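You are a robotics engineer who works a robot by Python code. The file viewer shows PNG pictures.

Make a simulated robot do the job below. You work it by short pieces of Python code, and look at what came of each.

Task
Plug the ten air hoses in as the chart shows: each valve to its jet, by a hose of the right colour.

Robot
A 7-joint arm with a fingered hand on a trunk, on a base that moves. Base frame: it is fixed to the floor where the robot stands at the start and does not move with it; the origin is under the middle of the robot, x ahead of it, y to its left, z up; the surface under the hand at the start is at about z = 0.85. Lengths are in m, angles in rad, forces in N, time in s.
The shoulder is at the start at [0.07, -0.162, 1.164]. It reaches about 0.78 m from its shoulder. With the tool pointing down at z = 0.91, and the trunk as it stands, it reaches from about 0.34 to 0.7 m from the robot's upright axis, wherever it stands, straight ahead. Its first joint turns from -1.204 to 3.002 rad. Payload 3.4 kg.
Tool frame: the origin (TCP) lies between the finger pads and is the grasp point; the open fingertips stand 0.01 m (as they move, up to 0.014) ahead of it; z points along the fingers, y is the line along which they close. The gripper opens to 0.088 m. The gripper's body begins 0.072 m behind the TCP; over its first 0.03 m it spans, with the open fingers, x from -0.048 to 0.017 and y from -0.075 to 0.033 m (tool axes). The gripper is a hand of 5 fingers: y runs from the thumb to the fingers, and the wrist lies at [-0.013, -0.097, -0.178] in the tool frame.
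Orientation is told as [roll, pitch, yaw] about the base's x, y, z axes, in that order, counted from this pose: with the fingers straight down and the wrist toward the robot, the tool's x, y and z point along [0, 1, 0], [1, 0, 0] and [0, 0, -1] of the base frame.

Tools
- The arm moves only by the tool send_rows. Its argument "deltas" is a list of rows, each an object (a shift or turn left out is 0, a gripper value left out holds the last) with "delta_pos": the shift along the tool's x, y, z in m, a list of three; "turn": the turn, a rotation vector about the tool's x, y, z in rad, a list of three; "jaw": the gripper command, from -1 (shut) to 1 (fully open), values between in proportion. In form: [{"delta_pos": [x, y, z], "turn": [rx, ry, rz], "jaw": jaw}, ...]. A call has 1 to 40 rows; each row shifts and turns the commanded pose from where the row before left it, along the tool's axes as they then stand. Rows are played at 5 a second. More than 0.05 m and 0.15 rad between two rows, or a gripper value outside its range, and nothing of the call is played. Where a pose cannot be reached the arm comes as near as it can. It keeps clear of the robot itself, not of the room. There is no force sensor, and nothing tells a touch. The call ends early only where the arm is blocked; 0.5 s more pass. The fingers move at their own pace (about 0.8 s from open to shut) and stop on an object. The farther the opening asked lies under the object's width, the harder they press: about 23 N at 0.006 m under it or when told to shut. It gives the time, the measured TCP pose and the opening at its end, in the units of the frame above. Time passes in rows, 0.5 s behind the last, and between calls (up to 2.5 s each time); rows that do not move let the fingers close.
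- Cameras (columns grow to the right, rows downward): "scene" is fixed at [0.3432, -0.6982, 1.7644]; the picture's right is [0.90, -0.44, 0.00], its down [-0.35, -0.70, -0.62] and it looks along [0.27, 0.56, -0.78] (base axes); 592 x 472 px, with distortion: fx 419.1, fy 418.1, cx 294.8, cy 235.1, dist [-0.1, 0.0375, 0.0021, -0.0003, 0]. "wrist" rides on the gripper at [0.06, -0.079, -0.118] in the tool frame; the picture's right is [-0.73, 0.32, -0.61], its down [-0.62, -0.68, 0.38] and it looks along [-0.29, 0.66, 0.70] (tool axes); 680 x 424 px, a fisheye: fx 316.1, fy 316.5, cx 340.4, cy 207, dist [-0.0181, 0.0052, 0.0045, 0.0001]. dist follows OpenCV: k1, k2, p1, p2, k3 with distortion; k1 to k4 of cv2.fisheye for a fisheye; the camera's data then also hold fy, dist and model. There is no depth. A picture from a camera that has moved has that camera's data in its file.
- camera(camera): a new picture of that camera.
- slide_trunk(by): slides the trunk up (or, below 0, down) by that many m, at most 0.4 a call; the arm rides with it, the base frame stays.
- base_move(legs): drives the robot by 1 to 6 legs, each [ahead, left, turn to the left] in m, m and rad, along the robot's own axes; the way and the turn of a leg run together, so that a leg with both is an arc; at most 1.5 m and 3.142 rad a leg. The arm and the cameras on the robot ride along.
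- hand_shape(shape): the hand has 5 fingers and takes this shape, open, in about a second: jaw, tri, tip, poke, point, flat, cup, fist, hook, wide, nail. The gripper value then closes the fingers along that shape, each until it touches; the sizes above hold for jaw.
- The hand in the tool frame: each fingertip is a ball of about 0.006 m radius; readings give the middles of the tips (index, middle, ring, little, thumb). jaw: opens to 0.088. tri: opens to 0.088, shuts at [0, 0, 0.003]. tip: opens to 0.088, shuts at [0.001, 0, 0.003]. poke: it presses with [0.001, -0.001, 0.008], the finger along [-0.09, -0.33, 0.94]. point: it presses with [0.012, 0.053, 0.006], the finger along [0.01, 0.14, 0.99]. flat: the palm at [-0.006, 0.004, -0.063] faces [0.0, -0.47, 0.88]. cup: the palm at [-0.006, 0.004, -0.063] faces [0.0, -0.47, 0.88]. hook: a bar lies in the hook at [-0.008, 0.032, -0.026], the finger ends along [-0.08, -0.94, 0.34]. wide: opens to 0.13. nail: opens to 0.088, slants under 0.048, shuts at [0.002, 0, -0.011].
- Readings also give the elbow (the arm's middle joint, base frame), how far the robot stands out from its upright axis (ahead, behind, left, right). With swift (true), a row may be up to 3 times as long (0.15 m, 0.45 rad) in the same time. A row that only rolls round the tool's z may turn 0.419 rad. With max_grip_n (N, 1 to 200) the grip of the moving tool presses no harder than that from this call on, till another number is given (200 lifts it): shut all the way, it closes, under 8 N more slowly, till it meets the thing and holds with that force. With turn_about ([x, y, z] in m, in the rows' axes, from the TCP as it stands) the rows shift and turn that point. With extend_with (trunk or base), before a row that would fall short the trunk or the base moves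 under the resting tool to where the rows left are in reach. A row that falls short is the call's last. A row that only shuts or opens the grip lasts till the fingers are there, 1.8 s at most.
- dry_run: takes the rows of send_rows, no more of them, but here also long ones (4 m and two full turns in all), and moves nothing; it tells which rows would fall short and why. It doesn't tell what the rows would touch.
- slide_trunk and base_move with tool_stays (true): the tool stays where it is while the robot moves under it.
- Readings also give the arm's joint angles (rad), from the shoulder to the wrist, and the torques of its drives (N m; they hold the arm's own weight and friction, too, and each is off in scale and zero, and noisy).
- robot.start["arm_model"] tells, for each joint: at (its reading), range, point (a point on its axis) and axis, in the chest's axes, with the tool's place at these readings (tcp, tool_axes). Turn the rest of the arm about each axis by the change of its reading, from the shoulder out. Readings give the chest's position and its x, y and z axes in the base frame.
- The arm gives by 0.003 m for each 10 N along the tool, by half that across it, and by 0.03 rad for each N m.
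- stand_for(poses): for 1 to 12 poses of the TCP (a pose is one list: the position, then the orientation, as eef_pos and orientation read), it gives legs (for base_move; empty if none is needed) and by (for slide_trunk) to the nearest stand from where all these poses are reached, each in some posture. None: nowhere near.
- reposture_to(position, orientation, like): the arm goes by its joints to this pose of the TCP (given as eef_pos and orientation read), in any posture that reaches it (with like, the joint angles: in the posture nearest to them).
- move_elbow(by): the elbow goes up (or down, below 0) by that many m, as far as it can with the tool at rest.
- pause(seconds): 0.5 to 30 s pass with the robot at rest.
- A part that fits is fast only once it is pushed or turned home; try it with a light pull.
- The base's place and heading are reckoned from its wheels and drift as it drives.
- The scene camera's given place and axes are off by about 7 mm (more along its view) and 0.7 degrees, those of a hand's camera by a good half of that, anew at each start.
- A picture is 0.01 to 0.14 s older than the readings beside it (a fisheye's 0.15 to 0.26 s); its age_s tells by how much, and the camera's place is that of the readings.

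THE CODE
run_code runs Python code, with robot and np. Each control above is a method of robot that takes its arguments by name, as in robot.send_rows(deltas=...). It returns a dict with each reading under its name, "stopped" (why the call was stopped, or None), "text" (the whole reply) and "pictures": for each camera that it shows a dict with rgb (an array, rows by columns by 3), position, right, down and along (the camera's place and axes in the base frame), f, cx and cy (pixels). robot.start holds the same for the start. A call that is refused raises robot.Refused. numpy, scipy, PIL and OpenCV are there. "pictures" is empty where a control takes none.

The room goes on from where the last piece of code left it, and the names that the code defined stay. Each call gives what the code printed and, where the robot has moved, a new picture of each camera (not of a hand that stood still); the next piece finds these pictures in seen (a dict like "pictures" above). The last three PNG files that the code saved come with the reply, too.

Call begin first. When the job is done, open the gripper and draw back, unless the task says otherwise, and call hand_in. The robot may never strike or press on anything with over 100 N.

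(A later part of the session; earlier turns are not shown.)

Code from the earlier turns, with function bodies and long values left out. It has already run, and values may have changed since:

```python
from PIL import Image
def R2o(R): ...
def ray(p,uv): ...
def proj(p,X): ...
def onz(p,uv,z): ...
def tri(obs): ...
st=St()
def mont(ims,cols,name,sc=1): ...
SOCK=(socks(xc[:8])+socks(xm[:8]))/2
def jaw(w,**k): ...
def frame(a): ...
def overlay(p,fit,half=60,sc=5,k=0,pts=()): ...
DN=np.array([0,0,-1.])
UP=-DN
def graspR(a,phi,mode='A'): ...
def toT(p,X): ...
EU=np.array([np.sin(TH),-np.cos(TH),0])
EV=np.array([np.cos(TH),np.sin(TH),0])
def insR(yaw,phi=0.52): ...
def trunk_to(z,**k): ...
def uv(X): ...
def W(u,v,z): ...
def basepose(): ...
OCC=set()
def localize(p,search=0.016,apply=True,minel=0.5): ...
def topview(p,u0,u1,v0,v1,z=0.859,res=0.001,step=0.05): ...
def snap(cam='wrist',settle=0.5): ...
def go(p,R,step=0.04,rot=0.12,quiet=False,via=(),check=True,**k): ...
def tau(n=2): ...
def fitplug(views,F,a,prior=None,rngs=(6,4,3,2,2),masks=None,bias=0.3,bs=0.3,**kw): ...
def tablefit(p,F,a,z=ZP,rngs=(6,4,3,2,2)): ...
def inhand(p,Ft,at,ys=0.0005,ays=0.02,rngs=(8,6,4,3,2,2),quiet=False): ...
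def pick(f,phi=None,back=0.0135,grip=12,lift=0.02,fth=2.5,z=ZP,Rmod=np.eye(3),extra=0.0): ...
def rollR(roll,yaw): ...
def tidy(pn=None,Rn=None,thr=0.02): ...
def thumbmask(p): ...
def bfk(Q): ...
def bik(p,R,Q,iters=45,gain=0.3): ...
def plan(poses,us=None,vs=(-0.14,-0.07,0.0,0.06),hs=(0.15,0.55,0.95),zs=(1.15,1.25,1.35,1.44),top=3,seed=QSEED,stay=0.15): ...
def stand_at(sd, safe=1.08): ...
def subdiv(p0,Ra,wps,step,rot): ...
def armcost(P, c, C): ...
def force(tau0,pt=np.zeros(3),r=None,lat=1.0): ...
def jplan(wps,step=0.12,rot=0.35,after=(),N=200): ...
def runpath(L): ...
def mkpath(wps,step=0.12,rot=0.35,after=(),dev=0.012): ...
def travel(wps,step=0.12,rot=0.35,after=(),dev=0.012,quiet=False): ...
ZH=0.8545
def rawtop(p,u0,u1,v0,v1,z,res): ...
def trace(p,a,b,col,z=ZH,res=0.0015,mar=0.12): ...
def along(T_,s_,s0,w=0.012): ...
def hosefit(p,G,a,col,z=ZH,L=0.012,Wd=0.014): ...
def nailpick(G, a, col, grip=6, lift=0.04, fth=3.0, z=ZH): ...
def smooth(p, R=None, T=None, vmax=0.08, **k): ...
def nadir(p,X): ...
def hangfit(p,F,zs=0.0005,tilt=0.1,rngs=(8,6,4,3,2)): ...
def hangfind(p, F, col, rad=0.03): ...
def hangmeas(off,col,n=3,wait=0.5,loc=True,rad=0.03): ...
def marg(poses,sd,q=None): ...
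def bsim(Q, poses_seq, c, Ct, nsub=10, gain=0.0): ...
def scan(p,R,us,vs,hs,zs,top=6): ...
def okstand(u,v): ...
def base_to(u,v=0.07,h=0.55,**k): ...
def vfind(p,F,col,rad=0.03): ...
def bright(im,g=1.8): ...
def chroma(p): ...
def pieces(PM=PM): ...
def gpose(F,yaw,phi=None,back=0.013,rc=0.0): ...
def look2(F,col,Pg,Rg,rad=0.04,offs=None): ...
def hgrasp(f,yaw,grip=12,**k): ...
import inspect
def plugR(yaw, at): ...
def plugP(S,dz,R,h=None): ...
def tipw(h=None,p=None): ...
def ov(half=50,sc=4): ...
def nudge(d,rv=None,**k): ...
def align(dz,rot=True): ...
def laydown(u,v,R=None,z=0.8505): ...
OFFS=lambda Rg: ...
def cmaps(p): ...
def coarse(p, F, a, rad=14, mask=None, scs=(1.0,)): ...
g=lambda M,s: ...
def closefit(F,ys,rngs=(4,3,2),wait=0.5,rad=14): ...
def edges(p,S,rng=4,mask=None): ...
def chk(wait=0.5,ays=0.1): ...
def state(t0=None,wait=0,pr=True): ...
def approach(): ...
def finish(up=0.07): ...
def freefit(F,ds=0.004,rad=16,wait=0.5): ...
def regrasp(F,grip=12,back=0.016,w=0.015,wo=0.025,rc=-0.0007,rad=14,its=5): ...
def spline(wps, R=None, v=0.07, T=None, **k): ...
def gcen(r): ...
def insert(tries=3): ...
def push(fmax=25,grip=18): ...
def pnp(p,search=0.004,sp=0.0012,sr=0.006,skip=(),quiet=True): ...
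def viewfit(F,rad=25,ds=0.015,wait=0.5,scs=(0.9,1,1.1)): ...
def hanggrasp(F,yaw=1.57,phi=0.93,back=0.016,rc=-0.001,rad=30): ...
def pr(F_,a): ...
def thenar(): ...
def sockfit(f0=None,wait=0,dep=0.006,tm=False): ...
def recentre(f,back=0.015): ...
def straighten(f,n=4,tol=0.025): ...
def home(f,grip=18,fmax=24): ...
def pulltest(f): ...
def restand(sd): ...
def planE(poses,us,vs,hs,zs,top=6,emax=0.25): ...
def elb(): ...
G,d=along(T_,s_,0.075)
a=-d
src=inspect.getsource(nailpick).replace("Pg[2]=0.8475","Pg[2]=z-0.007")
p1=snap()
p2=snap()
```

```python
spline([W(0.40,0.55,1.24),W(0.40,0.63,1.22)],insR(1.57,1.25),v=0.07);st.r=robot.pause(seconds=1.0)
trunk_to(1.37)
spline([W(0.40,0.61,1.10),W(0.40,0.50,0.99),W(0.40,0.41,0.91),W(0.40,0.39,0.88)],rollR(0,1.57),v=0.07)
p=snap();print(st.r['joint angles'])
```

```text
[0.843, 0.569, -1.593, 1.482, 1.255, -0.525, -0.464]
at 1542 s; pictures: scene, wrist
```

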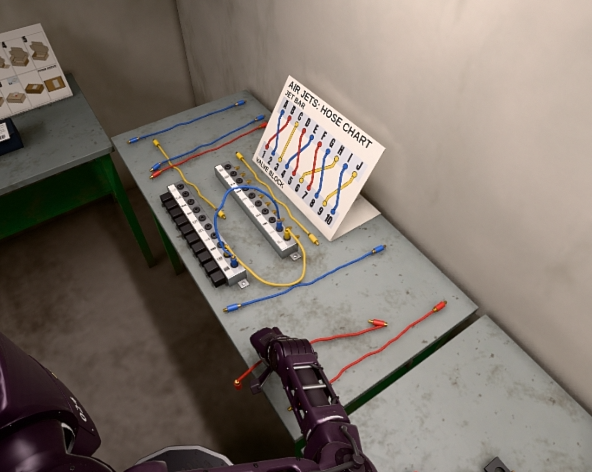

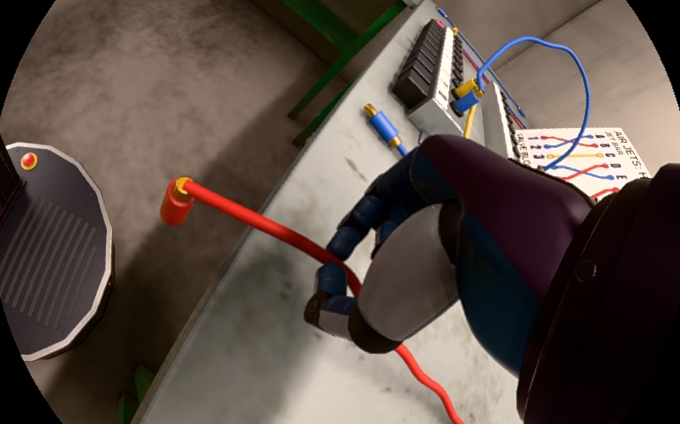

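```python
laydown(0.40,0.39)
p=snap(settle=1.0)
def edgeplug(p,G,col,rad=60):
    F0=W(G[0],0.315,0.803);F1,sc_=coarse(p,F0,DN,rad,thumbmask(p));F=onz(p,proj(p,F1),0.803)[0];print('edge plug',uv(F),round(sc_,2));return F
Fh=edgeplug(p,(0.40,0.39),'r')
def offx(h,r):
    c=gcen(r);g=h['Ft']+h['at']*((c-h['Ft'])@h['at']);return (g-c)@np.array([np.sin(h['phi']),0,-np.cos(h['phi'])])
def good(wait=2.5):
    o0=offx(st.h,st.r);h=chk(wait);o1=offx(h,st.r);ft=np.array(st.r['fingertips']);dy=ft[0,1]-ft[1,1]
    ok=abs(o1)<0.0018 and abs(o1)-abs(o0)<0.0007 and abs(dy)<0.0024 and 0.004<st.r['grip_width']<0.0098 and h['n']>40
    print('GOOD' if ok else 'POOR','off',round(o0*1000,1),round(o1*1000,1),'dy',round(dy*1000,1),'w',st.r['grip_width']);return ok,o1,dy
def grab(F,yaw=1.57,phi=1.13,rc=0.0,back=0.016,rad=30,tries=3):
    hanggrasp(F,yaw,phi,back,rc,rad)
    for k in range(tries):
        ok,o,dy=good()
        if ok or k==tries-1: return ok
        F=st.h['F'];jaw(0.025);rc=float(np.clip(rc+0.4*o+0.25*dy,-0.003,0.003));print('rc',rc)
        regrasp(F,rc=rc,back=back)
st.r=robot.hand_shape(shape='tri');jaw(0.03)
Pg,Rg=gpose(Fh,1.57,1.13);go(Pg+UP*0.11-EV*0.02,Rg,step=0.03,rot=0.1)
print(grab(Fh))
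```

```text
edge plug [0.3964 0.3146 0.803 ] 0.45
t 1555.4 uvz [0.3976 0.2936 0.9308] err [ 0.2 -1.1  2. ] w 0.0301 q [ 0.45  0.64 -1.44  2.11 -0.   -0.94  0.15]
view [0.3989 0.3147 0.8064] n 86 0.27 bias 0.33 sc 0.86
view [0.3978 0.3174 0.804 ] n 76 0.45 bias 0.2 sc 0.82
tri [0.3984 0.3164 0.8049] [0.1 0.1]
plug [0.3998 0.3161 0.8051] tilt [ 0.01 -0.  ] n 54 0.46 bias 0.43 sc 0.65 tool [-8.3 -2.1  7.6]
narrow err [ 0.   0.4 -0. ] tilt [ 0.03 -0.  ] 65 0.6 0.25 0.83
inhand tip [ 8.7 -2.7 29.1] ay -0.117 phi 70.2 back 15.4 off [-0.3  0.   0.1] n 68 rms 0.46 w 0.0055
[[0.0082, 0.0093, 0.0041], [-0.0074, 0.0089, 0.0019], [-0.0011, -0.0101, 0.0033]]
inhand tip [ 8.6 -2.7 29.1] ay -0.117 phi 70.3 back 15.4 off [-0.3  0.   0.1] n 68 rms 0.47 w 0.0055
GOOD off -0.3 -0.3 dy 0.4 w 0.0055
True
at 1571 s; pictures: scene, wrist, b.png, a.png
```

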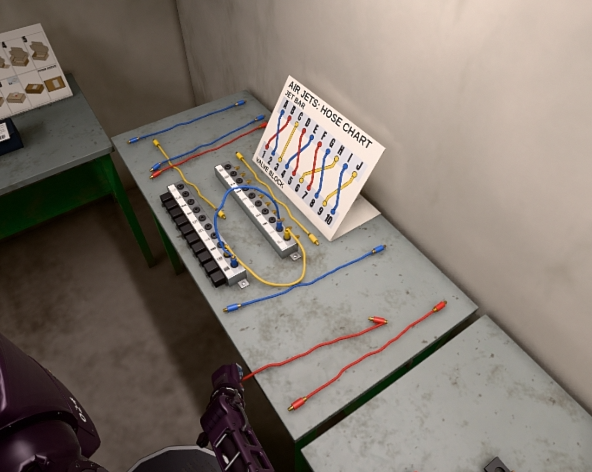

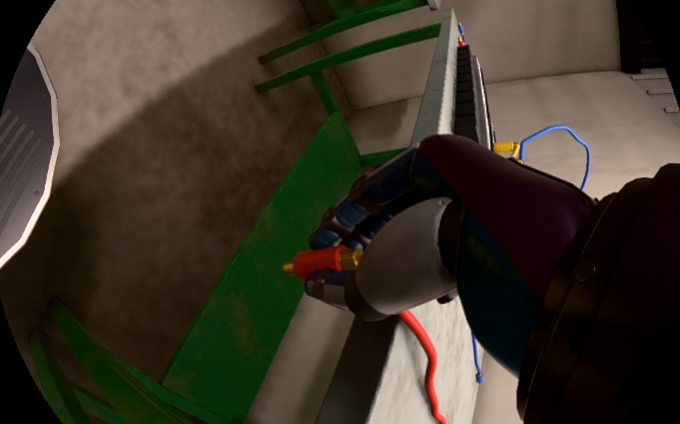

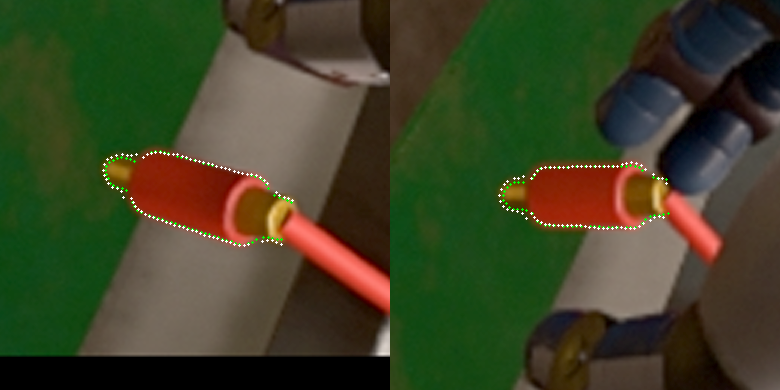

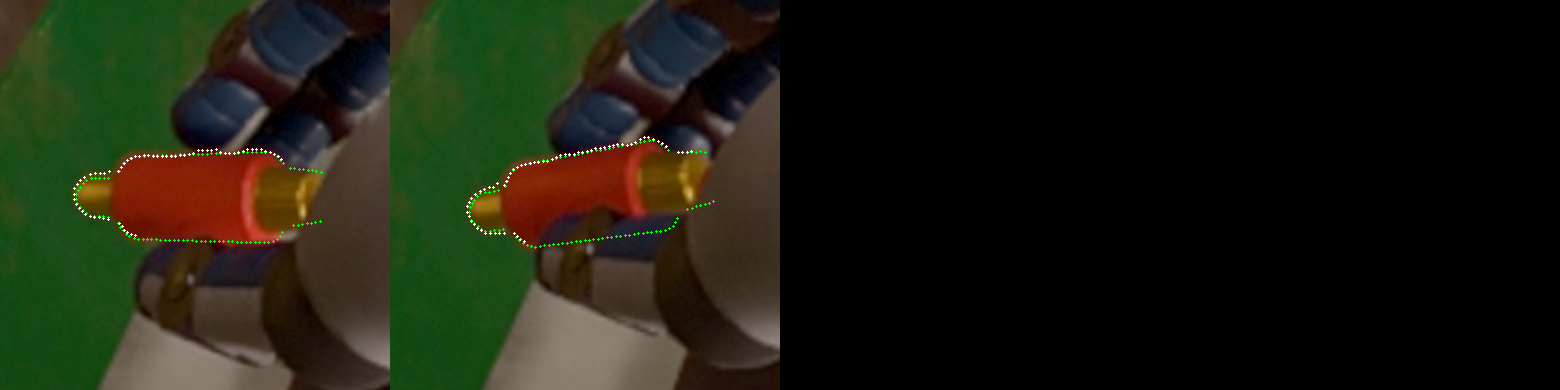

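```python
def gripok(lim=0.0025):
    h=chk(0);o=offx(h,st.r)
    if abs(o)>lim or h['n']<35: raise RuntimeError('grip drifting %.1f'%(o*1000))
def lift_high(du=0.0,v=0.42):
    u=st.p@EU+du
    smooth(st.p+UP*0.15+EV*0.04,T=3);gripok()
    base_to(max(-0.32,u+0.07),-0.12,0.25,tool_stays=True);trunk_to(1.44)
    spline([W(u,v,1.18),W(u,v-0.02,1.29)],plugR(1.4,st.h['at']),v=0.06);gripok()
lift_high();print(st.r['joint angles'])
```

```text
inhand tip [ 8.4 -2.4 29. ] ay -0.077 phi 72.3 back 14.8 off [-0.3  0.   0.1] n 63 rms 0.39 w 0.0045
base u,v,h [ 0.471 -0.123  0.247] stop None
inhand tip [ 6.5 -2.6 29.6] ay -0.104 phi 75.6 back 14.8 off [ 0.5 -0.  -0.1] n 64 rms 0.34 w 0.0025
[1.473, 0.6, -1.403, 1.84, 1.274, -0.956, -0.094]
at 1585 s; pictures: scene, wrist
```

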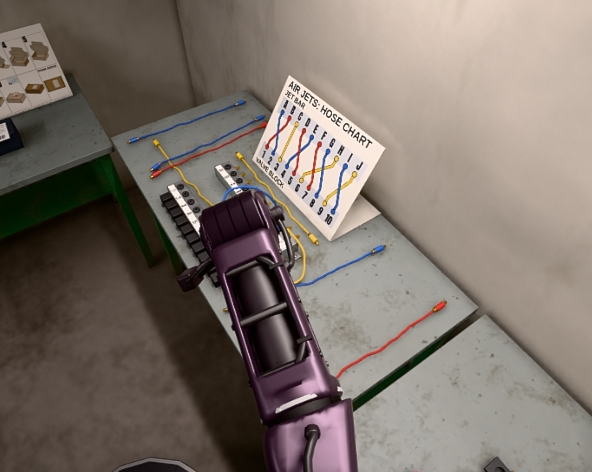

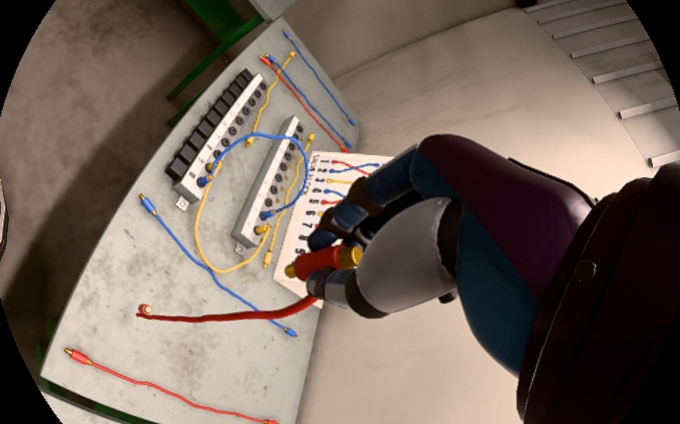

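```python
print(st.r['fingertips']);h=chk(2.0);print(st.r['fingertips'])
mont([overlay(st.hp,h,55,6)],1,'a.png')
```

```text
[[0.0082, 0.0081, 0.0045], [-0.008, 0.0093, 0.0038], [-0.0227, -0.0028, -0.0555], [-0.0305, -0.0055, -0.0591], [-0.0015, -0.0102, 0.0032]]
inhand tip [ 6.5 -2.7 29.5] ay -0.108 phi 75.5 back 14.7 off [ 0.5 -0.  -0.1] n 64 rms 0.3 w 0.0025
[[0.0082, 0.0081, 0.0045], [-0.008, 0.0093, 0.0038], [-0.0227, -0.0028, -0.0555], [-0.0305, -0.0055, -0.0591], [-0.0015, -0.0102, 0.0032]]
at 1590 s; pictures: scene, wrist, a.png
```

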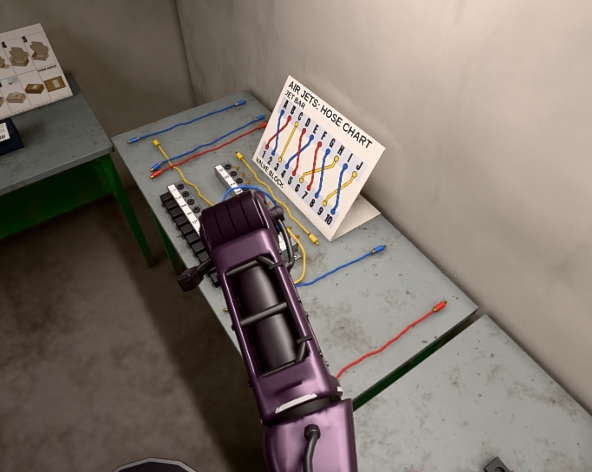

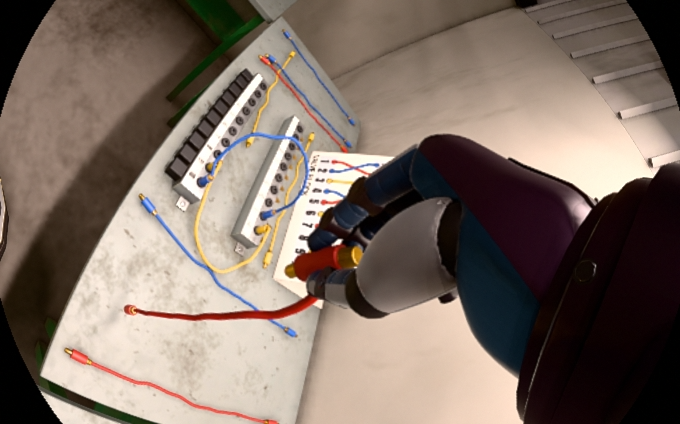

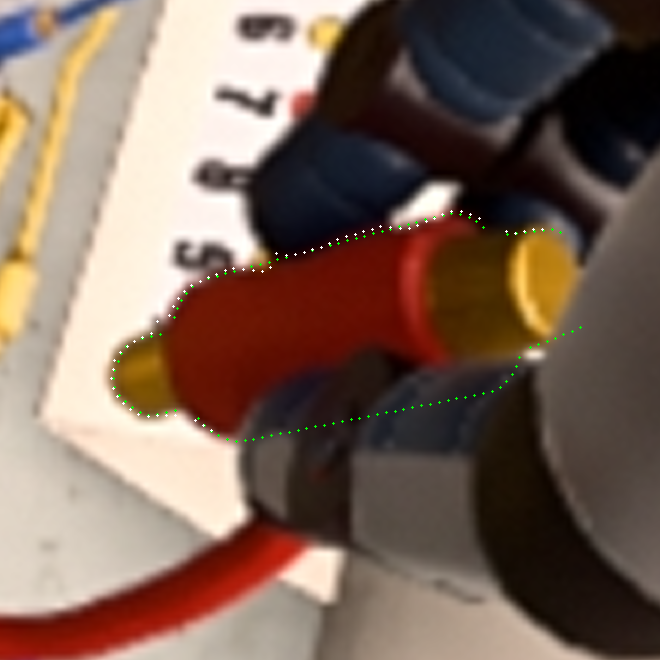

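```python
def to_valve(i,yaw=1.0,du=0.1,hd=0.3):
    st.si=i;S=SOCK[i];u=S@EU;b,th=basepose()
    smooth(W(st.p@EU,0.25,1.29),T=3);gripok()
    base_to(max(-0.32,u+du),-0.13,hd);trunk_to(1.30)
    smooth(W(u+0.005,0.27,1.0),plugR(yaw,st.h['at']),T=4);h=chk(1.0)
    R=plugR(yaw,st.h['at']);P=plugP(S,0.05,R)
    spline([W(u,0.36,1.005),P],R,T=4)
    h=chk(0.5);localize(st.hp,search=0.018,minel=0.35);state()
    R=plugR(yaw,st.h['at']);smooth(plugP(S,0.018,R),R,T=2);state(wait=0.5)
    mont([ov(70,5)],1,'a.png');print(st.r['joint angles'])
to_valve(6,0.9)
```

```text
inhand tip [ 6.5 -2.9 29.4] ay -0.115 phi 75.7 back 14.8 off [ 0.7 -0.  -0.2] n 65 rms 0.37 w 0.0025
base u,v,h [ 0.127 -0.127  0.298] stop None
inhand tip [ 6.1 -2.6 29.8] ay -0.1 phi 76.9 back 15.0 off [ 0.7 -0.1 -0.2] n 65 rms 0.47 w 0.0024
inhand tip [ 6.5 -3.2 29.3] ay -0.126 phi 75.9 back 14.7 off [ 0.8  0.  -0.2] n 67 rms 0.42 w 0.0024
localize n 10 shift mm [-6.0177  3.6334] rot 0.0017 rms mm 0.17
tip [-3.4 -5.3 50.1] a [ 0.01 -0.03] tt [ 6.5 -3.2 29.2] phi 76 F [0. 0. 0.] z 80.2 w 0.0024 n 65 0.43
tip [ 1.5  0.5 17.7] a [0.01 0.01] tt [ 6.7 -3.5 29.2] phi 76 F [0. 0. 0.] z 47.9 w 0.0028 n 68 0.45
[1.225, 0.417, -1.719, 1.431, 0.557, -0.684, 0.716]
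at 1616 s; pictures: scene, wrist, a.png
```

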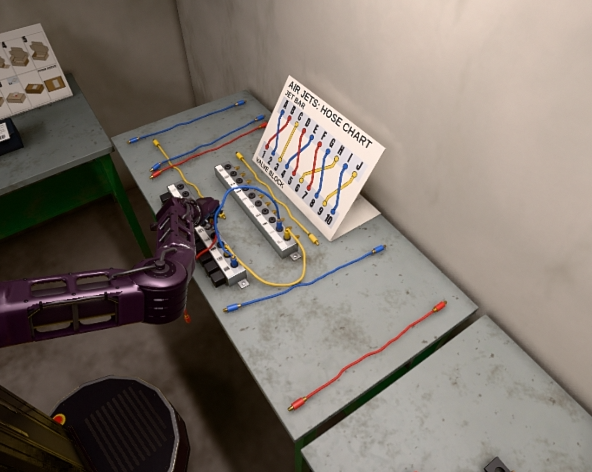

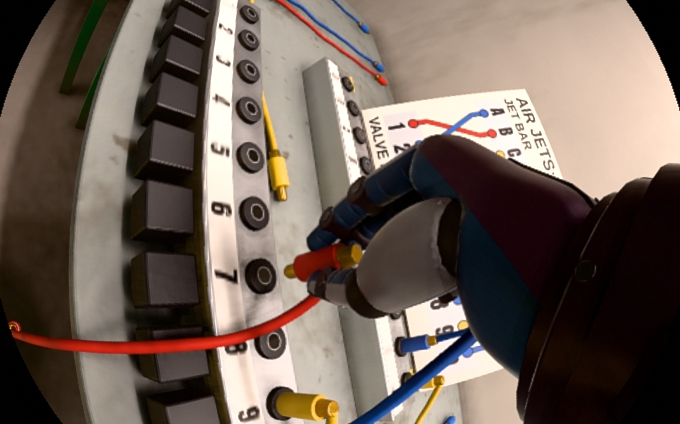

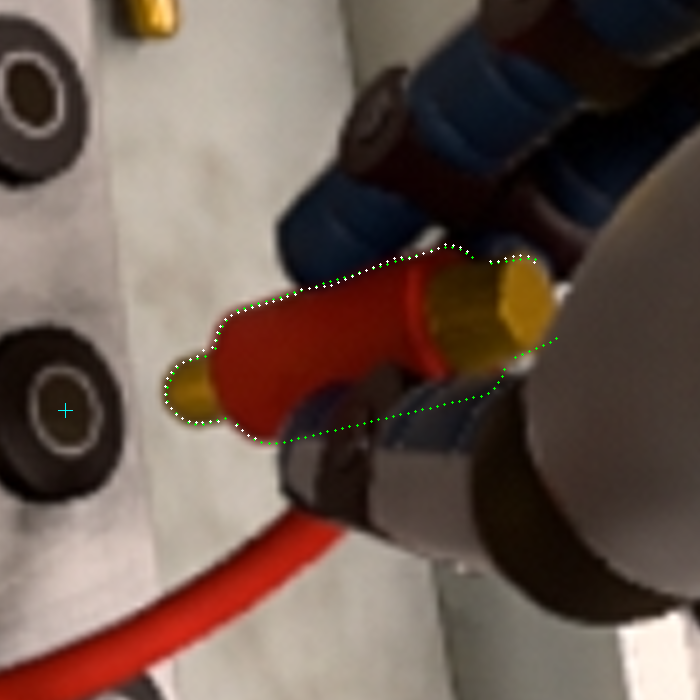

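```python
def sockfit(f0=None,wait=0,dep=0.006,tm=True,pr_=False):
    p=snap(settle=wait);x=pnp(p,skip=(st.si,));S=SOCK[st.si];ns=st.nostem;st.nostem=True
    def pr(F_,a):
        m=F_+a*((S[2]-0.001-F_[2])/a[2]);return np.r_[(m-S)[:2]/0.0005,a[:2]/0.07]*3
    M=thenar()|(thumbmask(p) if tm else 0)
    f=fitplug([p],S+UP*(0.0123-dep) if f0 is None else f0['F'],DN if f0 is None else f0['a'],prior=pr,rngs=(8,6,4,3,2),masks=[M]);st.nostem=ns
    f['dep']=S[2]-f['tip'][2];f['p']=p;f['pnp']=x is not None
    if pr_: print('dep',round(f['dep']*1000,1),'axis',np.round(uv(f['a'])[:2],3),'n',f['n'],round(f['rms'],2),'tcp',np.round(uv(p['fp']-S)*1000,1))
    return f
def pinchw(p): return p['fp']+p['fR']@(gcen(p['r'])+st.offv)
def fov(f): return overlay(f['p'],f,50,4,0,[SOCK[st.si]])
def drive(f,grip=18,fmax=23):
    # push an engaged plug home, keeping the pinch over the socket
    S=SOCK[st.si];st.r=robot.send_rows(deltas=[{'jaw':-1}],max_grip_n=grip);f=sockfit(f);log=[];ims=[];res='jam'
    for k in range(14):
        e=(S-pinchw(f['p']))*[1,1,0];ne=np.linalg.norm(e);c=e*0.6*(ne>0.0008)*f['pnp']
        nudge(DN*(0.002 if ne<0.002 else 0.001)+np.clip(c,-0.0015,0.0015));f=sockfit(f);F=force(st.t0);zp=pinchw(f['p'])[2]-S[2]
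        log.append('%.1f/%.0f/%.1f/%.2f/%.1f'%(f['dep']*1000,F[2],zp*1000,np.hypot(*f['a'][:2]),ne*1000))
        if k%4==1: ims.append(fov(f))
        if f['dep']>0.0113 and F[2]>16: res='home';break
        if F[2]>fmax or zp<0.0075: res='home' if f['dep']>0.0113 else 'jam';break
    print(res,'dep/F/zp/tilt/e',' '.join(log));return res,f,ims+[fov(f)]
def unload():
    for k in range(4):
        F=force(st.t0)[2]
        if F<2: break
        nudge(UP*float(np.clip(F*0.0004,0.001,0.008)))
def resock(f,back=0.017):
    # let go of a plug that stands in its socket and take it again, centred
    S=SOCK[st.si];jaw(0.021);f=sockfit(f,wait=0.5,pr_=True);gx=-0.0015 if st.r['shape']=='jaw' else 0.0
    if f['n']<30 or f['dep']<0.002: raise RuntimeError('plug not in the socket')
    for k in range(3):
        p=f['p'];d=S+UP*(0.0123-min(f['dep'],0.0123)+back)-(p['fp']+p['fR']@np.array([gx,0.0005,0.003]))
        if k and np.linalg.norm(d[:2])<0.0007: break
        nudge(d*(1 if k==0 else 0.7));f=sockfit(f,wait=0.5)
    st.t0=tau();jaw(0.0,max_grip_n=12);st.offv=np.zeros(3);return sockfit(f,pr_=True)
def enter():
    S=SOCK[st.si];p=st.hp;c=gcen(p['r']);h=st.h;st.offv=h['Ft']+h['at']*((c-h['Ft'])@h['at'])-c
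    nudge(DN*0.001);st.t0=t0=tau();st.nostem=True;z0=p['fp'][2]-(tipw()[0][2]-S[2]);log=[];res='in'
    for k in range(7):
        nudge(DN*0.0018);d,F=state(t0,pr=False);dz=z0-st.hp['fp'][2];log.append('%.1f/%.1f/%.1f'%(-d[2]*1000,dz*1000,F[2]))
        if dz>0.0045 or (F[2]>5 and dz>0.0027 and -d[2]>0.002): break
        if F[2]>7: res='rim' if -d[2]<0.0016 else 'in';break
    print(res,'dep/dz/F',' '.join(log),'tip',np.round(uv(d)*1000,1));return res,-d[2]
def insert(tries=3):
    S=SOCK[st.si];ims=[]
    for k in range(tries):
        ims.append(approach());res,dep=enter()
        if res=='in': break
        nudge(UP*0.002);st.nostem=False;d,F=state(st.t0);p=st.hp;rw=(tipw()[0]-p['position']);rw/=np.linalg.norm(rw);ims.append(ov())
        dl=float(np.clip((d[2]+0.0007)/-rw[2],-0.004,0.004));st.yoff+=dl*(p['fR'].T@rw)[1];print('ray correction mm',round(dl*1000,1))
        nudge(UP*0.007);state(wait=0.5)
    else: mont(ims[-8:],4,'a.png');return False
    st.yoff=0.0 if abs(st.yoff)<1e-9 else st.yoff;f=sockfit(None,dep=max(dep,0.003))
    for k in range(3):
        res,f,im=drive(f);ims+=im;st.f=f;unload()
        if res=='home': break
        if f['dep']<0.0045 or k==2: break
        f=resock(f)
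    st.f=f;mont(ims[-8:],4,'a.png');return res=='home'
def finish(up=0.06):
    S=SOCK[st.si];f=sockfit(st.f);d0=f['dep'];st.r=robot.send_rows(deltas=[{'jaw':-1}],max_grip_n=14);n=0
    for k in range(8):
        F=force(st.t0)
        if F[2]<-3.5: break
        nudge(UP*0.0017);n+=1
    f=sockfit(f);print('pull',round(F[2],1),'N, depth',round(d0*1000,1),'->',round(f['dep']*1000,1))
    if f['dep']<0.0105: mont([fov(f)],1,'b.png');raise RuntimeError('plug came out')
    nudge(DN*0.002);jaw(0.022);smooth(st.p+UP*0.018,T=1.2);f=sockfit(f,wait=0.5,pr_=True);mont([fov(f)],1,'b.png')
    if f['dep']<0.0112: raise RuntimeError('not seated?')
    OCC.add(st.si);st.nostem=False;smooth(st.p+UP*(up-0.018),T=1.6)
ok=insert();print(ok)
if ok: finish()
```

```text
tip [-0.8 -1.3  6.8] a [ 0.01 -0.01] tt [ 6.8 -4.  29.1] phi 76 F [0. 0. 0.] z 37.0 w 0.0028 n 68 0.42
tip [-0.1 -0.   3.3] a [ 0.   -0.01] tt [ 6.9 -4.  29.2] phi 76 F [0. 0. 0.] z 33.6 w 0.0028 n 68 0.5
in dep/dz/F 0.1/0.0/0.6 2.3/1.5/1.8 3.2/2.1/2.8 4.1/2.6/4.6 6.0/5.1/3.6 tip [ 0.6 -0.8 -6. ]
home dep/F/zp/tilt/e 5.8/2/22.1/0.05/2.2 5.9/7/21.7/0.05/1.6 6.9/9/20.9/0.05/1.3 7.1/11/20.6/0.07/0.8 7.6/10/19.7/0.07/0.9 8.2/13/19.8/0.07/1.0 12.2/12/15.5/0.08/0.4 12.4/13/15.7/0.07/0.7 12.9/17/15.3/0.06/0.4
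True
pull -3.9 N, depth 13.3 -> 12.9
dep 12.7 axis [ 0.023 -0.034] n 53 0.29 tcp [ 1.3 -3.5 35.9]
at 1642 s; pictures: scene, wrist, a.png, b.png
```

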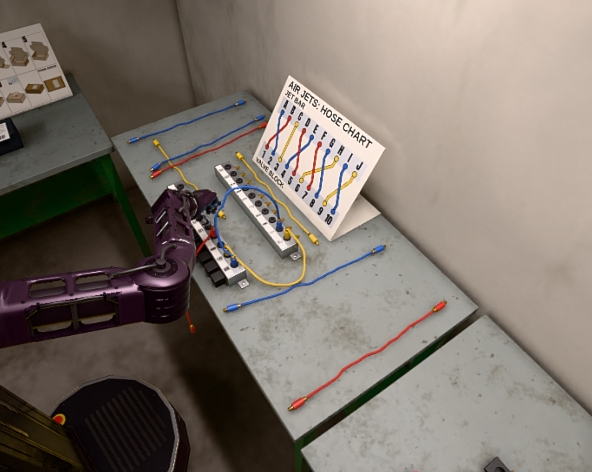

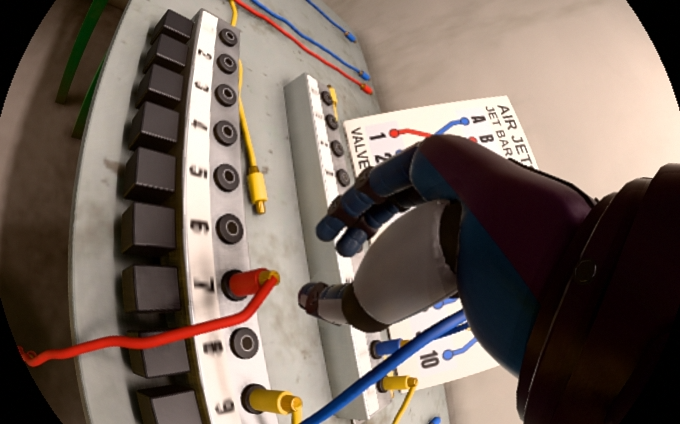

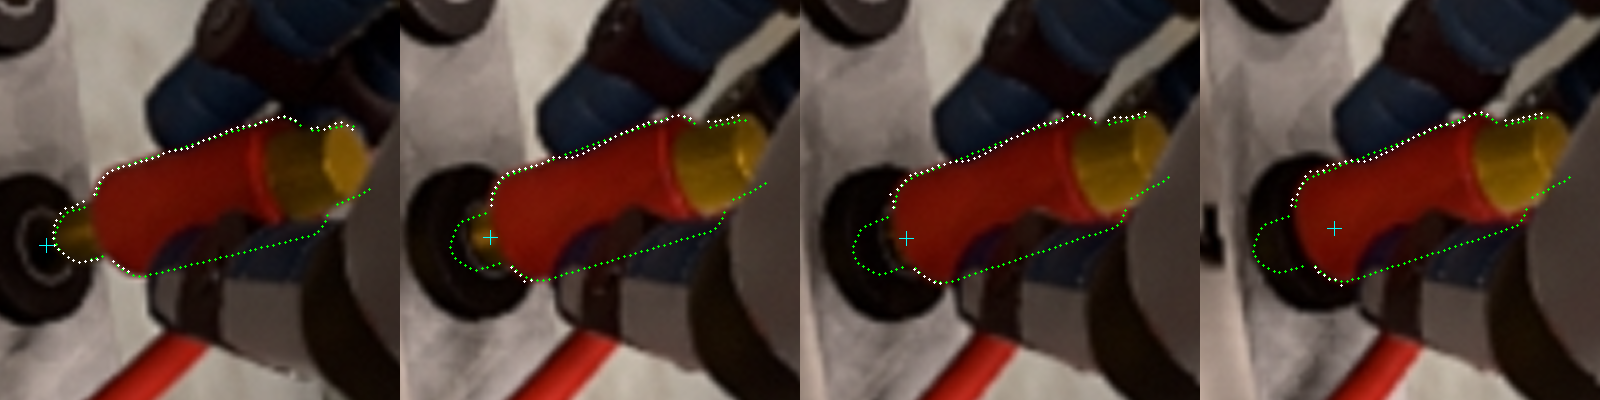

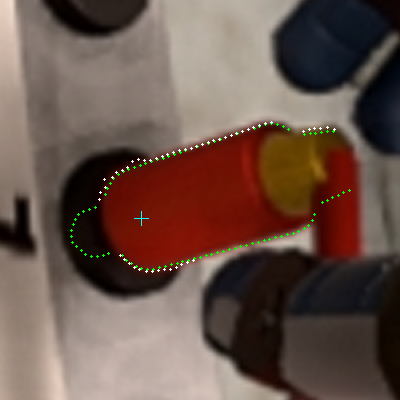

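```python
spline([st.p+UP*0.03-EV*0.03,W(st.p@EU,0.30,1.04)],v=0.08)
st.r=robot.hand_shape(shape='nail');jaw(0.018);st.col='b'
base_to(0.32,-0.08,0.35);trunk_to(1.35)
go(W(0.29,0.47,0.98),rollR(0,1.45),step=0.03,rot=0.1)
p=snap();localize(p,search=0.012,minel=0.35)
Image.fromarray(topview(p,0.1,0.45,0.33,0.7,res=0.0006)).save('a.png')
```

```text
base u,v,h [ 0.318 -0.079  0.348] stop None
t 1655.6 uvz [0.2876 0.4701 0.9803] err [-0.2  2.4  0.3] w 0.0179 q [ 1.29  0.59 -1.78  1.25  1.98 -0.65 -0.88]
localize n 4 shift mm [2.2029 0.7041] rot 0.0042 rms mm 0.38
at 1656 s; pictures: scene, wrist, a.png
```

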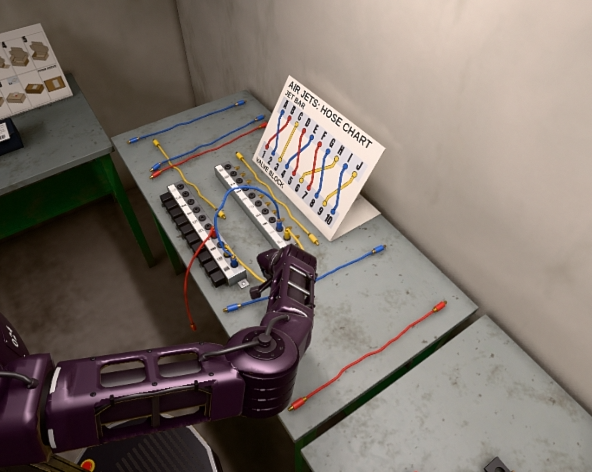

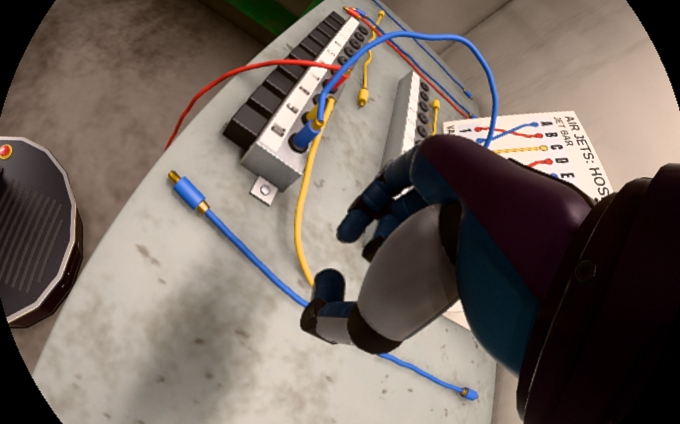

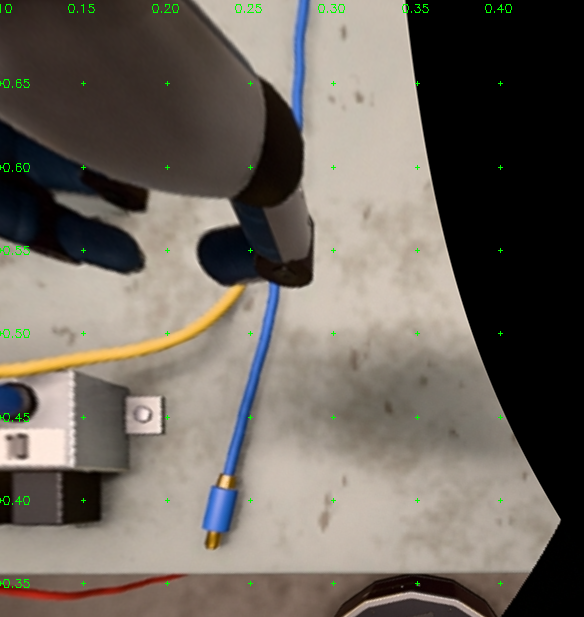

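```python
T_,s_=trace(p,(0.237,0.416),(0.263,0.525),'b',mar=0.04);G,d=along(T_,s_,0.06);a=-d;Rg=graspR(a,0,'B');print(uv(G),uv(a))
go(G+UP*0.07,Rg,quiet=True)
nailpick(G,a,'b',lift=0.05)
laydown(0.32,0.376,rollR(0,1.6))
p=snap(settle=1.0);Fh=edgeplug(p,(0.32,0.376),'b')
```

```text
[0.2503 0.4761 0.8545] [-0.2721 -0.9623 -0.    ]
hose [0.2497 0.4763 0.8545] [-0.2512 -0.9679  0.    ] 0.0061 48
dy -1.2 32
touch [(-4.2, 0.1), (-5.0, 1.0), (-5.8, 3.0), (-6.6, 4.9)] z 0.8445
w 0.001 0.0 [ 0.0037  0.0023 -0.0109  0.0019 -0.0132 -0.0114]
edge plug [0.3153 0.3248 0.803 ] 0.37
at 1682 s; pictures: scene, wrist, a.png
```

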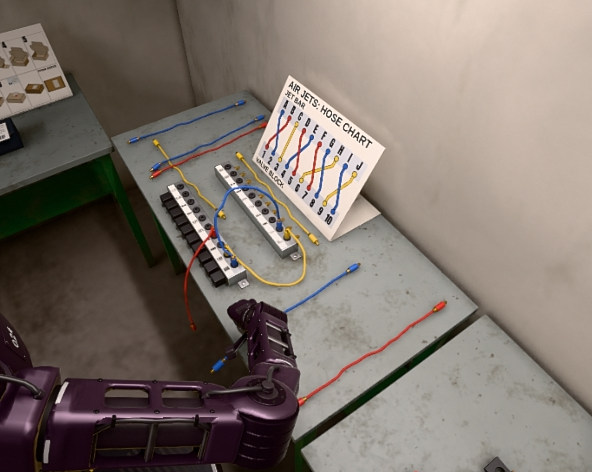

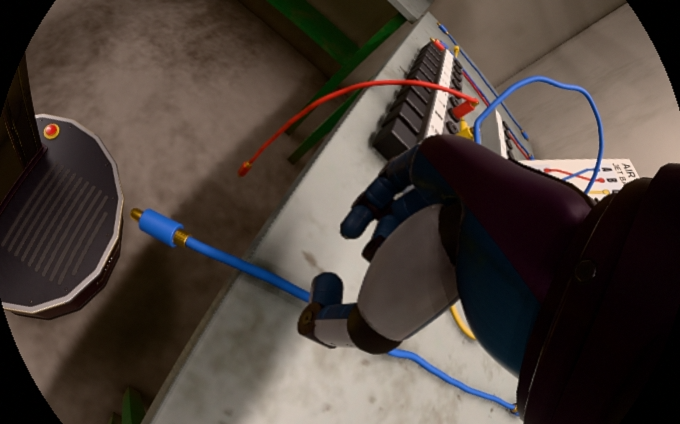

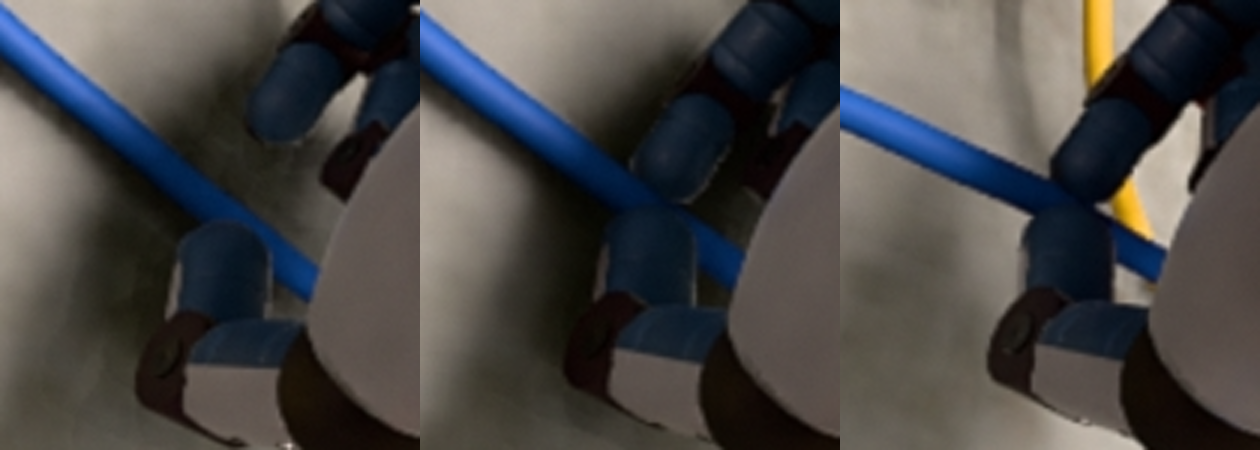

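```python
st.ax=DN.copy();st.axs=0.01
def axprior(a,s=1.0):
    B=frame(st.ax);return (B[:,:2].T@a)/(st.axs*s)
def gposeA(F,y,phi,back=0.016,rc=0.0,a=None):
    a=st.ax if a is None else a;y=y-a*(y@a);y=y/np.linalg.norm(y);n=np.cross(y,a)
    R=np.array([a*np.cos(phi)+n*np.sin(phi),y,a*np.sin(phi)-n*np.cos(phi)]).T
    return F-a*back-R@(np.array([0.0003,0,0.003])+np.array([-np.sin(phi),0,np.cos(phi)])*rc),R,n
def viewfit(F,rad=25,ds=0.015,wait=0.5,scs=(0.9,1,1.1),nmin=30):
    p=snap(settle=wait);M=thumbmask(p);F1,sc_=coarse(p,F,st.ax,rad,M,scs)
    f=fitplug([p],F1,st.ax,prior=lambda F_,a:np.r_[(F_-F)@ray(p,proj(p,F1))[0]/ds,axprior(a)]*2,rngs=(6,5,4,3,2),masks=[M]);f['p']=p;f['sc']=sc_
    print('view',uv(f['F']),'axis',np.round(uv(f['a']),2),'n',f['n'],round(f['rms'],2),'bias',round(f['bias'],2),'sc',round(sc_,2))
    if f['n']<nmin or sc_<0.3: mont([bright(overlay(p,f,90,3),1.4)],1,'a.png');raise RuntimeError('plug not seen')
    return f
def closefit(F,ys,wait=0.5,rad=14):
    p=snap(settle=wait);c=gcen(p['r']);M=thumbmask(p);F,sc_=coarse(p,F,st.ax,rad,M)
    def pr(F_,a): return np.r_[(toT(p,F_-a*0.015)[1]-c[1])/ys,axprior(a,2 if st.axs<0.02 else 0.7)]*2
    f=fitplug([p],F,st.ax,prior=pr,rngs=(5,4,3,2),masks=[M]);f['p']=p;f['sc']=sc_;return f
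def regrasp(F,grip=12,back=0.016,w=0.015,wo=0.025,rc=0.0,rad=14,its=5):
    ims=[];stiff=st.axs>0.02
    for it in range(its):
        jaw(w);f2=closefit(F,0.001,wait=0.8,rad=rad);p=f2['p'];F=f2['F'];a=f2['a'] if stiff else DN;at=p['fR'].T@a
        ph=np.arctan2(at[2],at[0]);g=np.array([0.0,0,0.003])+np.array([-np.sin(ph),0,np.cos(ph)])*rc
        e=toT(p,F-a*back)-g;e[1]=0;d=p['fR']@e;ea=d@a;en=d@np.cross(p['fR'][:,1],a)
        print('narrow err across',round(en*1000,1),'along',round(ea*1000,1),'phi',round(np.degrees(ph)),'axis',np.round(uv(f2['a']),2),f2['n'],round(f2['rms'],2),round(f2['bias'],2),round(f2['sc'],2));ims.append(bright(overlay(p,f2,65,3),1.4))
        if np.linalg.norm(d)>0.014 or f2['n']<35: mont(ims,4,'a.png');raise RuntimeError('far off')
        if abs(en)<0.0012 and abs(ea)<0.002: break
        jaw(wo)
        p=snap(settle=0.8);M=thumbmask(p);F1,_=coarse(p,F,a,rad,M);hx=np.cross(p['fR'][:,1],a)
        f3=fitplug([p],F1,a,prior=lambda F_,a_:np.r_[(F_-F)@hx/0.0005,(F_-F)@a/0.001,axprior(a_)]*3,rngs=(5,4,3,2),masks=[M])
        dy=toT(p,f3['F']-a*back)[1]-0.0003;print('   free y',round(dy*1000,1),f3['n'])
        F=f3['F'];smooth(st.p+d+p['fR'][:,1]*np.clip(dy,-0.006,0.006),T=1.0)
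    else: mont(ims,4,'a.png');raise RuntimeError('not centred')
    jaw(0.0,max_grip_n=grip);p=snap(settle=0.8)
    st.h=h=inhand(p,toT(p,F),at,ays=0.1,rngs=(6,5,4,3,3));st.hp=p;ims.append(bright(overlay(p,st.h,65,3),1.4))
    mont(ims[-4:],4,'a.png')
def hanggrasp(F,yaw=1.57,phi=0.93,back=0.016,rc=-0.001,rad=30):
    st.yoff=0.0;st.nostem=False;stiff=st.axs>0.02
    gy=lambda:np.cross(st.ax,UP)/np.linalg.norm(np.cross(st.ax,UP)) if stiff and st.ax[2]>-0.9 else insR(yaw,1.0)[:,1]
    Pg,Rg,n=gposeA(F,gy(),phi,back,rc);y=Rg[:,1];a=st.ax
    go(Pg+n*0.05-a*0.035+y*0.04,Rg,step=0.025,rot=0.1,quiet=True);fa=viewfit(F,rad)
    Pg=gposeA(fa['F'],y,phi,back,rc)[0]
    smooth(Pg+n*0.035-a*0.04-y*0.04,T=2);fb=viewfit(fa['F'],20)
    X,e=tri([(f['p'],proj(f['p'],f['F'])[0]) for f in (fa,fb)]);X=X*0.6+0.2*(fa['F']+fb['F'])
    if stiff:
        T_,e=tri([(f['p'],proj(f['p'],f['F']-f['a']*0.03)[0]) for f in (fa,fb)]);X0=tri([(f['p'],proj(f['p'],f['F'])[0]) for f in (fa,fb)])[0]
        a=(X0-T_)/np.linalg.norm(X0-T_)+fa['a']+fb['a'];st.ax=a=a/np.linalg.norm(a);st.axs=0.05
    print('tri',uv(X),np.round(uv(a),2))
    mont([bright(overlay(f['p'],f,65,3),1.4) for f in (fa,fb)],2,'b.png')
    Pg,Rg,n=gposeA(X,gy(),phi,back,rc)
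    spline([Pg+n*0.035-a*0.012,Pg+n*0.008],Rg,T=2.4);f=viewfit(X,16,0.002,scs=(1,),nmin=25)
    Pg=gposeA(f['F'],gy(),phi,back,rc)[0];smooth(Pg-(f['p']['fp']-st.p)*0.7,T=1.2)
    regrasp(f['F'],rc=rc,back=back)
def stiffit(p,F0,a0,rad=60):
    best=None
    for dl in (0.15,0.45,0.8,1.2,1.57):
        ah=a0*[1,1,0]/np.linalg.norm(a0[:2]);a=ah*np.cos(dl)+DN*np.sin(dl);F=F0+a*0.034+DN*0.012*dl
        F1,sc_=coarse(p,F,a,rad,thumbmask(p));f=fitplug([p],F1,a,prior=lambda F_,a_:np.r_[(F_-F1)@ray(p,proj(p,F1))[0]/0.004,(frame(a)[:,:2].T@a_)/0.2],rngs=(6,5,4,3,2),masks=[thumbmask(p)]);f['sc']=sc_
        if best is None or sc_>best['sc']: best=f
    print('plug',uv(best['F']),'axis',np.round(uv(best['a']),2),best['n'],round(best['rms'],2),round(best['sc'],2));return best
f=stiffit(p,W(0.32,0.317,0.852),-EV)
mont([overlay(p,f,50,5)],1,'a.png')
st.ax=f['a'];st.axs=0.15
Pg,Rg,n=gposeA(f['F'],np.cross(st.ax,UP),0.95);print(uv(Pg),np.round(R2o(Rg),2))
sd,qs=plan([(Pg+UP*0.1,Rg),(Pg,Rg)],us=np.arange(0.1,0.7,0.1),vs=(-0.16,-0.08,0,0.06),hs=(0,0.3,0.6,0.9),zs=(1.2,1.3,1.4),top=4,stay=0.3)
```

```text
plug [0.3326 0.2881 0.8208] axis [ 0.1  -0.91 -0.4 ] 87 0.21 0.94
[0.3308 0.3045 0.8296] [0.54 0.   1.82]
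stand [0.3  0.06 0.6  1.4 ] m 0.54 [[0.2, 1.0, -1.1, 1.8, 1.7, -0.8, -0.8], [0.1, 0.8, -0.9, 1.4, 1.7, -0.9, -1.2]]
stand [0.3 0.  0.6 1.3] m 0.48 [[0.4, 1.2, -1.0, 2.0, 1.9, -0.9, -0.7], [0.3, 1.0, -1.0, 1.6, 1.8, -0.9, -0.9]]
stand [0.4  0.06 0.6  1.4 ] m 0.58 [[0.4, 0.8, -1.2, 1.8, 1.5, -0.8, -0.5], [0.3, 0.6, -1.1, 1.3, 1.6, -0.8, -0.9]]
stand [0.4  0.06 0.3  1.4 ] m 0.47 [[0.6, 0.5, -1.4, 1.6, 1.6, -0.9, -0.6], [0.5, 0.3, -1.3, 1.1, 1.6, -0.9, -1.0]]
at 1682 s; pictures: a.png
```

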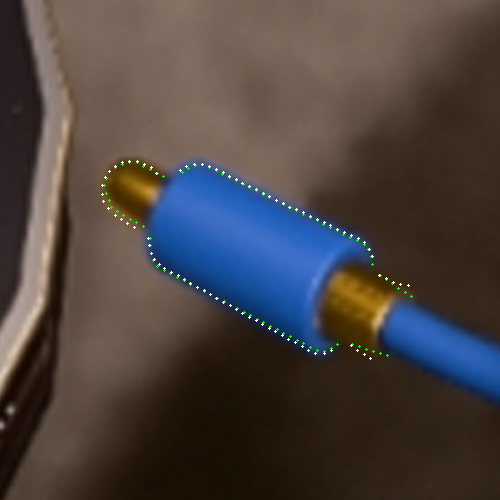

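```python
G,a,wd,n=hosefit(p,W(0.322,0.372,ZH),-EV,'b');print(uv(G),uv(a))
G=G-a*0.04
nailpick(G,a,'b',lift=0.02)
print(uv(st.p))
P=W(0.415,0.393,0)
smooth(np.r_[P[:2],st.p[2]],rollR(0,1.57+0.4),T=3);smooth(np.r_[P[:2],0.8505],T=1.6)
p=snap()
```

```text
[0.3226 0.372  0.8545] [ 0.1958 -0.9807  0.    ]
hose [0.3148 0.4112 0.8545] [ 0.0926 -0.9957  0.    ] 0.0065 48
dy -1.3 32
touch [(-2.6, 0.2), (-3.4, 0.9), (-4.2, 2.7), (-5.0, 3.1)] z 0.8455
w 0.002 0.0016 [ 0.003   0.0053 -0.0098  0.0017 -0.0097 -0.0108]
[0.316  0.4124 0.8635]
at 1703 s; pictures: scene, wrist, a.png
```

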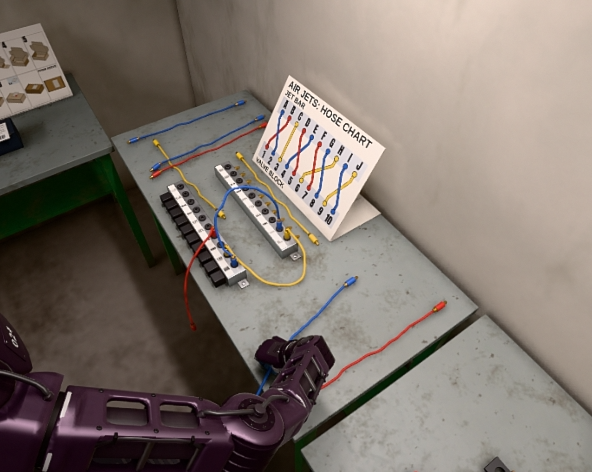

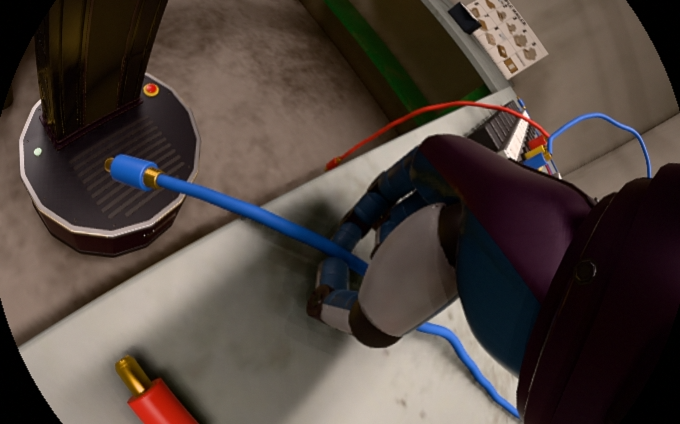

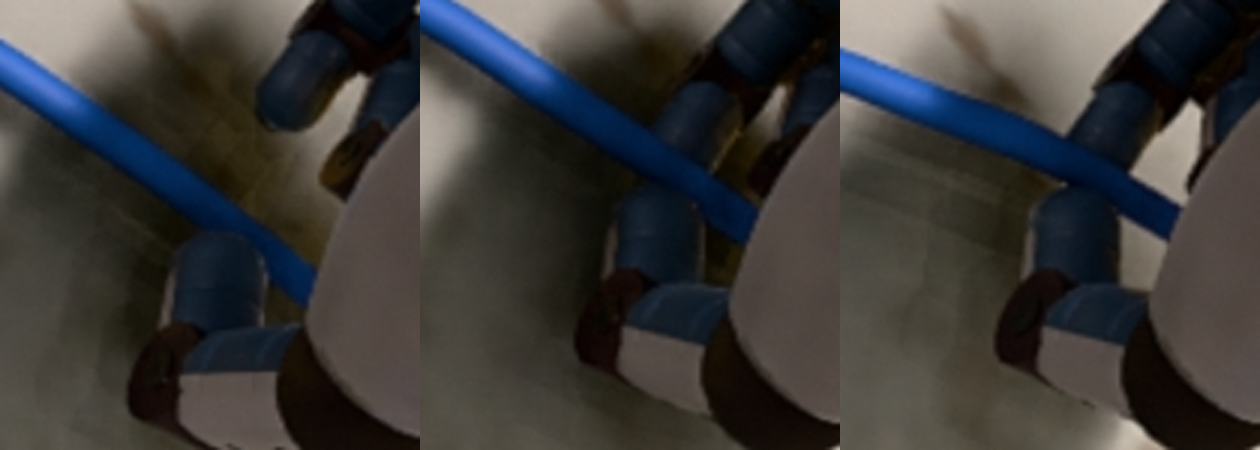

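```python
jaw(0.012);p1=snap();jaw(0.024);smooth(st.p+UP*0.05,T=1.6);p=snap(settle=1)
ah=EU*np.sin(0.35)-EV*np.cos(0.35)
f=stiffit(p,W(0.445,0.305,0.84),ah)
G,a,wd,n_=hosefit(p,W(0.425,0.365,ZH),ah,'b',L=0.01);print(uv(G),uv(a))
mont([overlay(p,f,50,5),p1['rgb']],2,'a.png')
st.ax=f['a'];st.axs=0.15
def clear(Pg,Rg,w=0.025):
    pts=[((-0.036,0.02,-0.01),0.007),((-0.038,0.04,-0.035),0.008),((-0.038,0.03,-0.07),0.011),((-0.023,0.019,0),0.007),((-0.024,0.045,-0.03),0.008),((-0.048,0.02,-0.08),0.002),((-0.048,-0.03,-0.09),0.002),((0,-0.035,-0.03),0.01),((-0.02,-0.045,-0.06),0.005)]
    out=[]
    for x,r in pts:
        X=Pg+Rg@x;dv,dz=0.353-X@EV,X[2]-0.851;out.append((np.hypot(max(dv,0),max(dz,0)) if max(dv,dz)>0 else max(dv,dz))-r)
    return np.round(np.array(out)*1000).astype(int)
for phi in (0.85,0.93):
    Pg,Rg,n=gposeA(f['F'],np.cross(st.ax,UP),phi);print(uv(Pg),np.round(R2o(Rg),2),clear(Pg,Rg))
sd,qs=plan([(Pg+UP*0.1,Rg),(Pg,Rg)],us=np.arange(0.1,0.7,0.1),vs=(-0.16,-0.08,0,0.06),hs=(0,0.3,0.6,0.9),zs=(1.2,1.3,1.4),top=4,stay=0.3)
```

```text
plug [0.4355 0.2833 0.7955] axis [ 0.1  -0.77 -0.63] 43 0.47 0.34
[0.4263 0.3655 0.8545] [ 0.2905 -0.9569  0.    ]
[0.4338 0.2963 0.8085] [0.16 0.   1.84] [16 11 13 30 26 27 36 37 20]
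[0.4337 0.2965 0.8085] [0.24 0.   1.84] [15  9  7 30 24 21 31 35 15]
stand [0.4 0.  0.3 1.4] m 0.57 [[0.5, 0.8, -1.3, 1.7, 1.5, -0.8, -0.9], [0.4, 0.6, -1.2, 1.2, 1.6, -0.8, -1.3]]
stand [0.3 0.  0.3 1.4] m 0.49 [[0.4, 1.0, -1.2, 1.7, 1.7, -0.9, -1.2], [0.3, 0.7, -1.0, 1.2, 1.7, -0.9, -1.6]]
stand [0.3 0.  0.3 1.3] m 0.49 [[0.5, 1.2, -1.2, 2.0, 1.7, -0.9, -1.0], [0.4, 1.0, -1.2, 1.7, 1.7, -0.9, -1.2]]
stand [0.3 0.  0.6 1.4] m 0.56 [[-0.1, 1.2, -0.8, 1.7, 1.9, -0.6, -1.4], [-0.2, 0.8, -0.6, 1.3, 1.8, -0.9, -1.6]]
at 1709 s; pictures: scene, wrist, a.png
```

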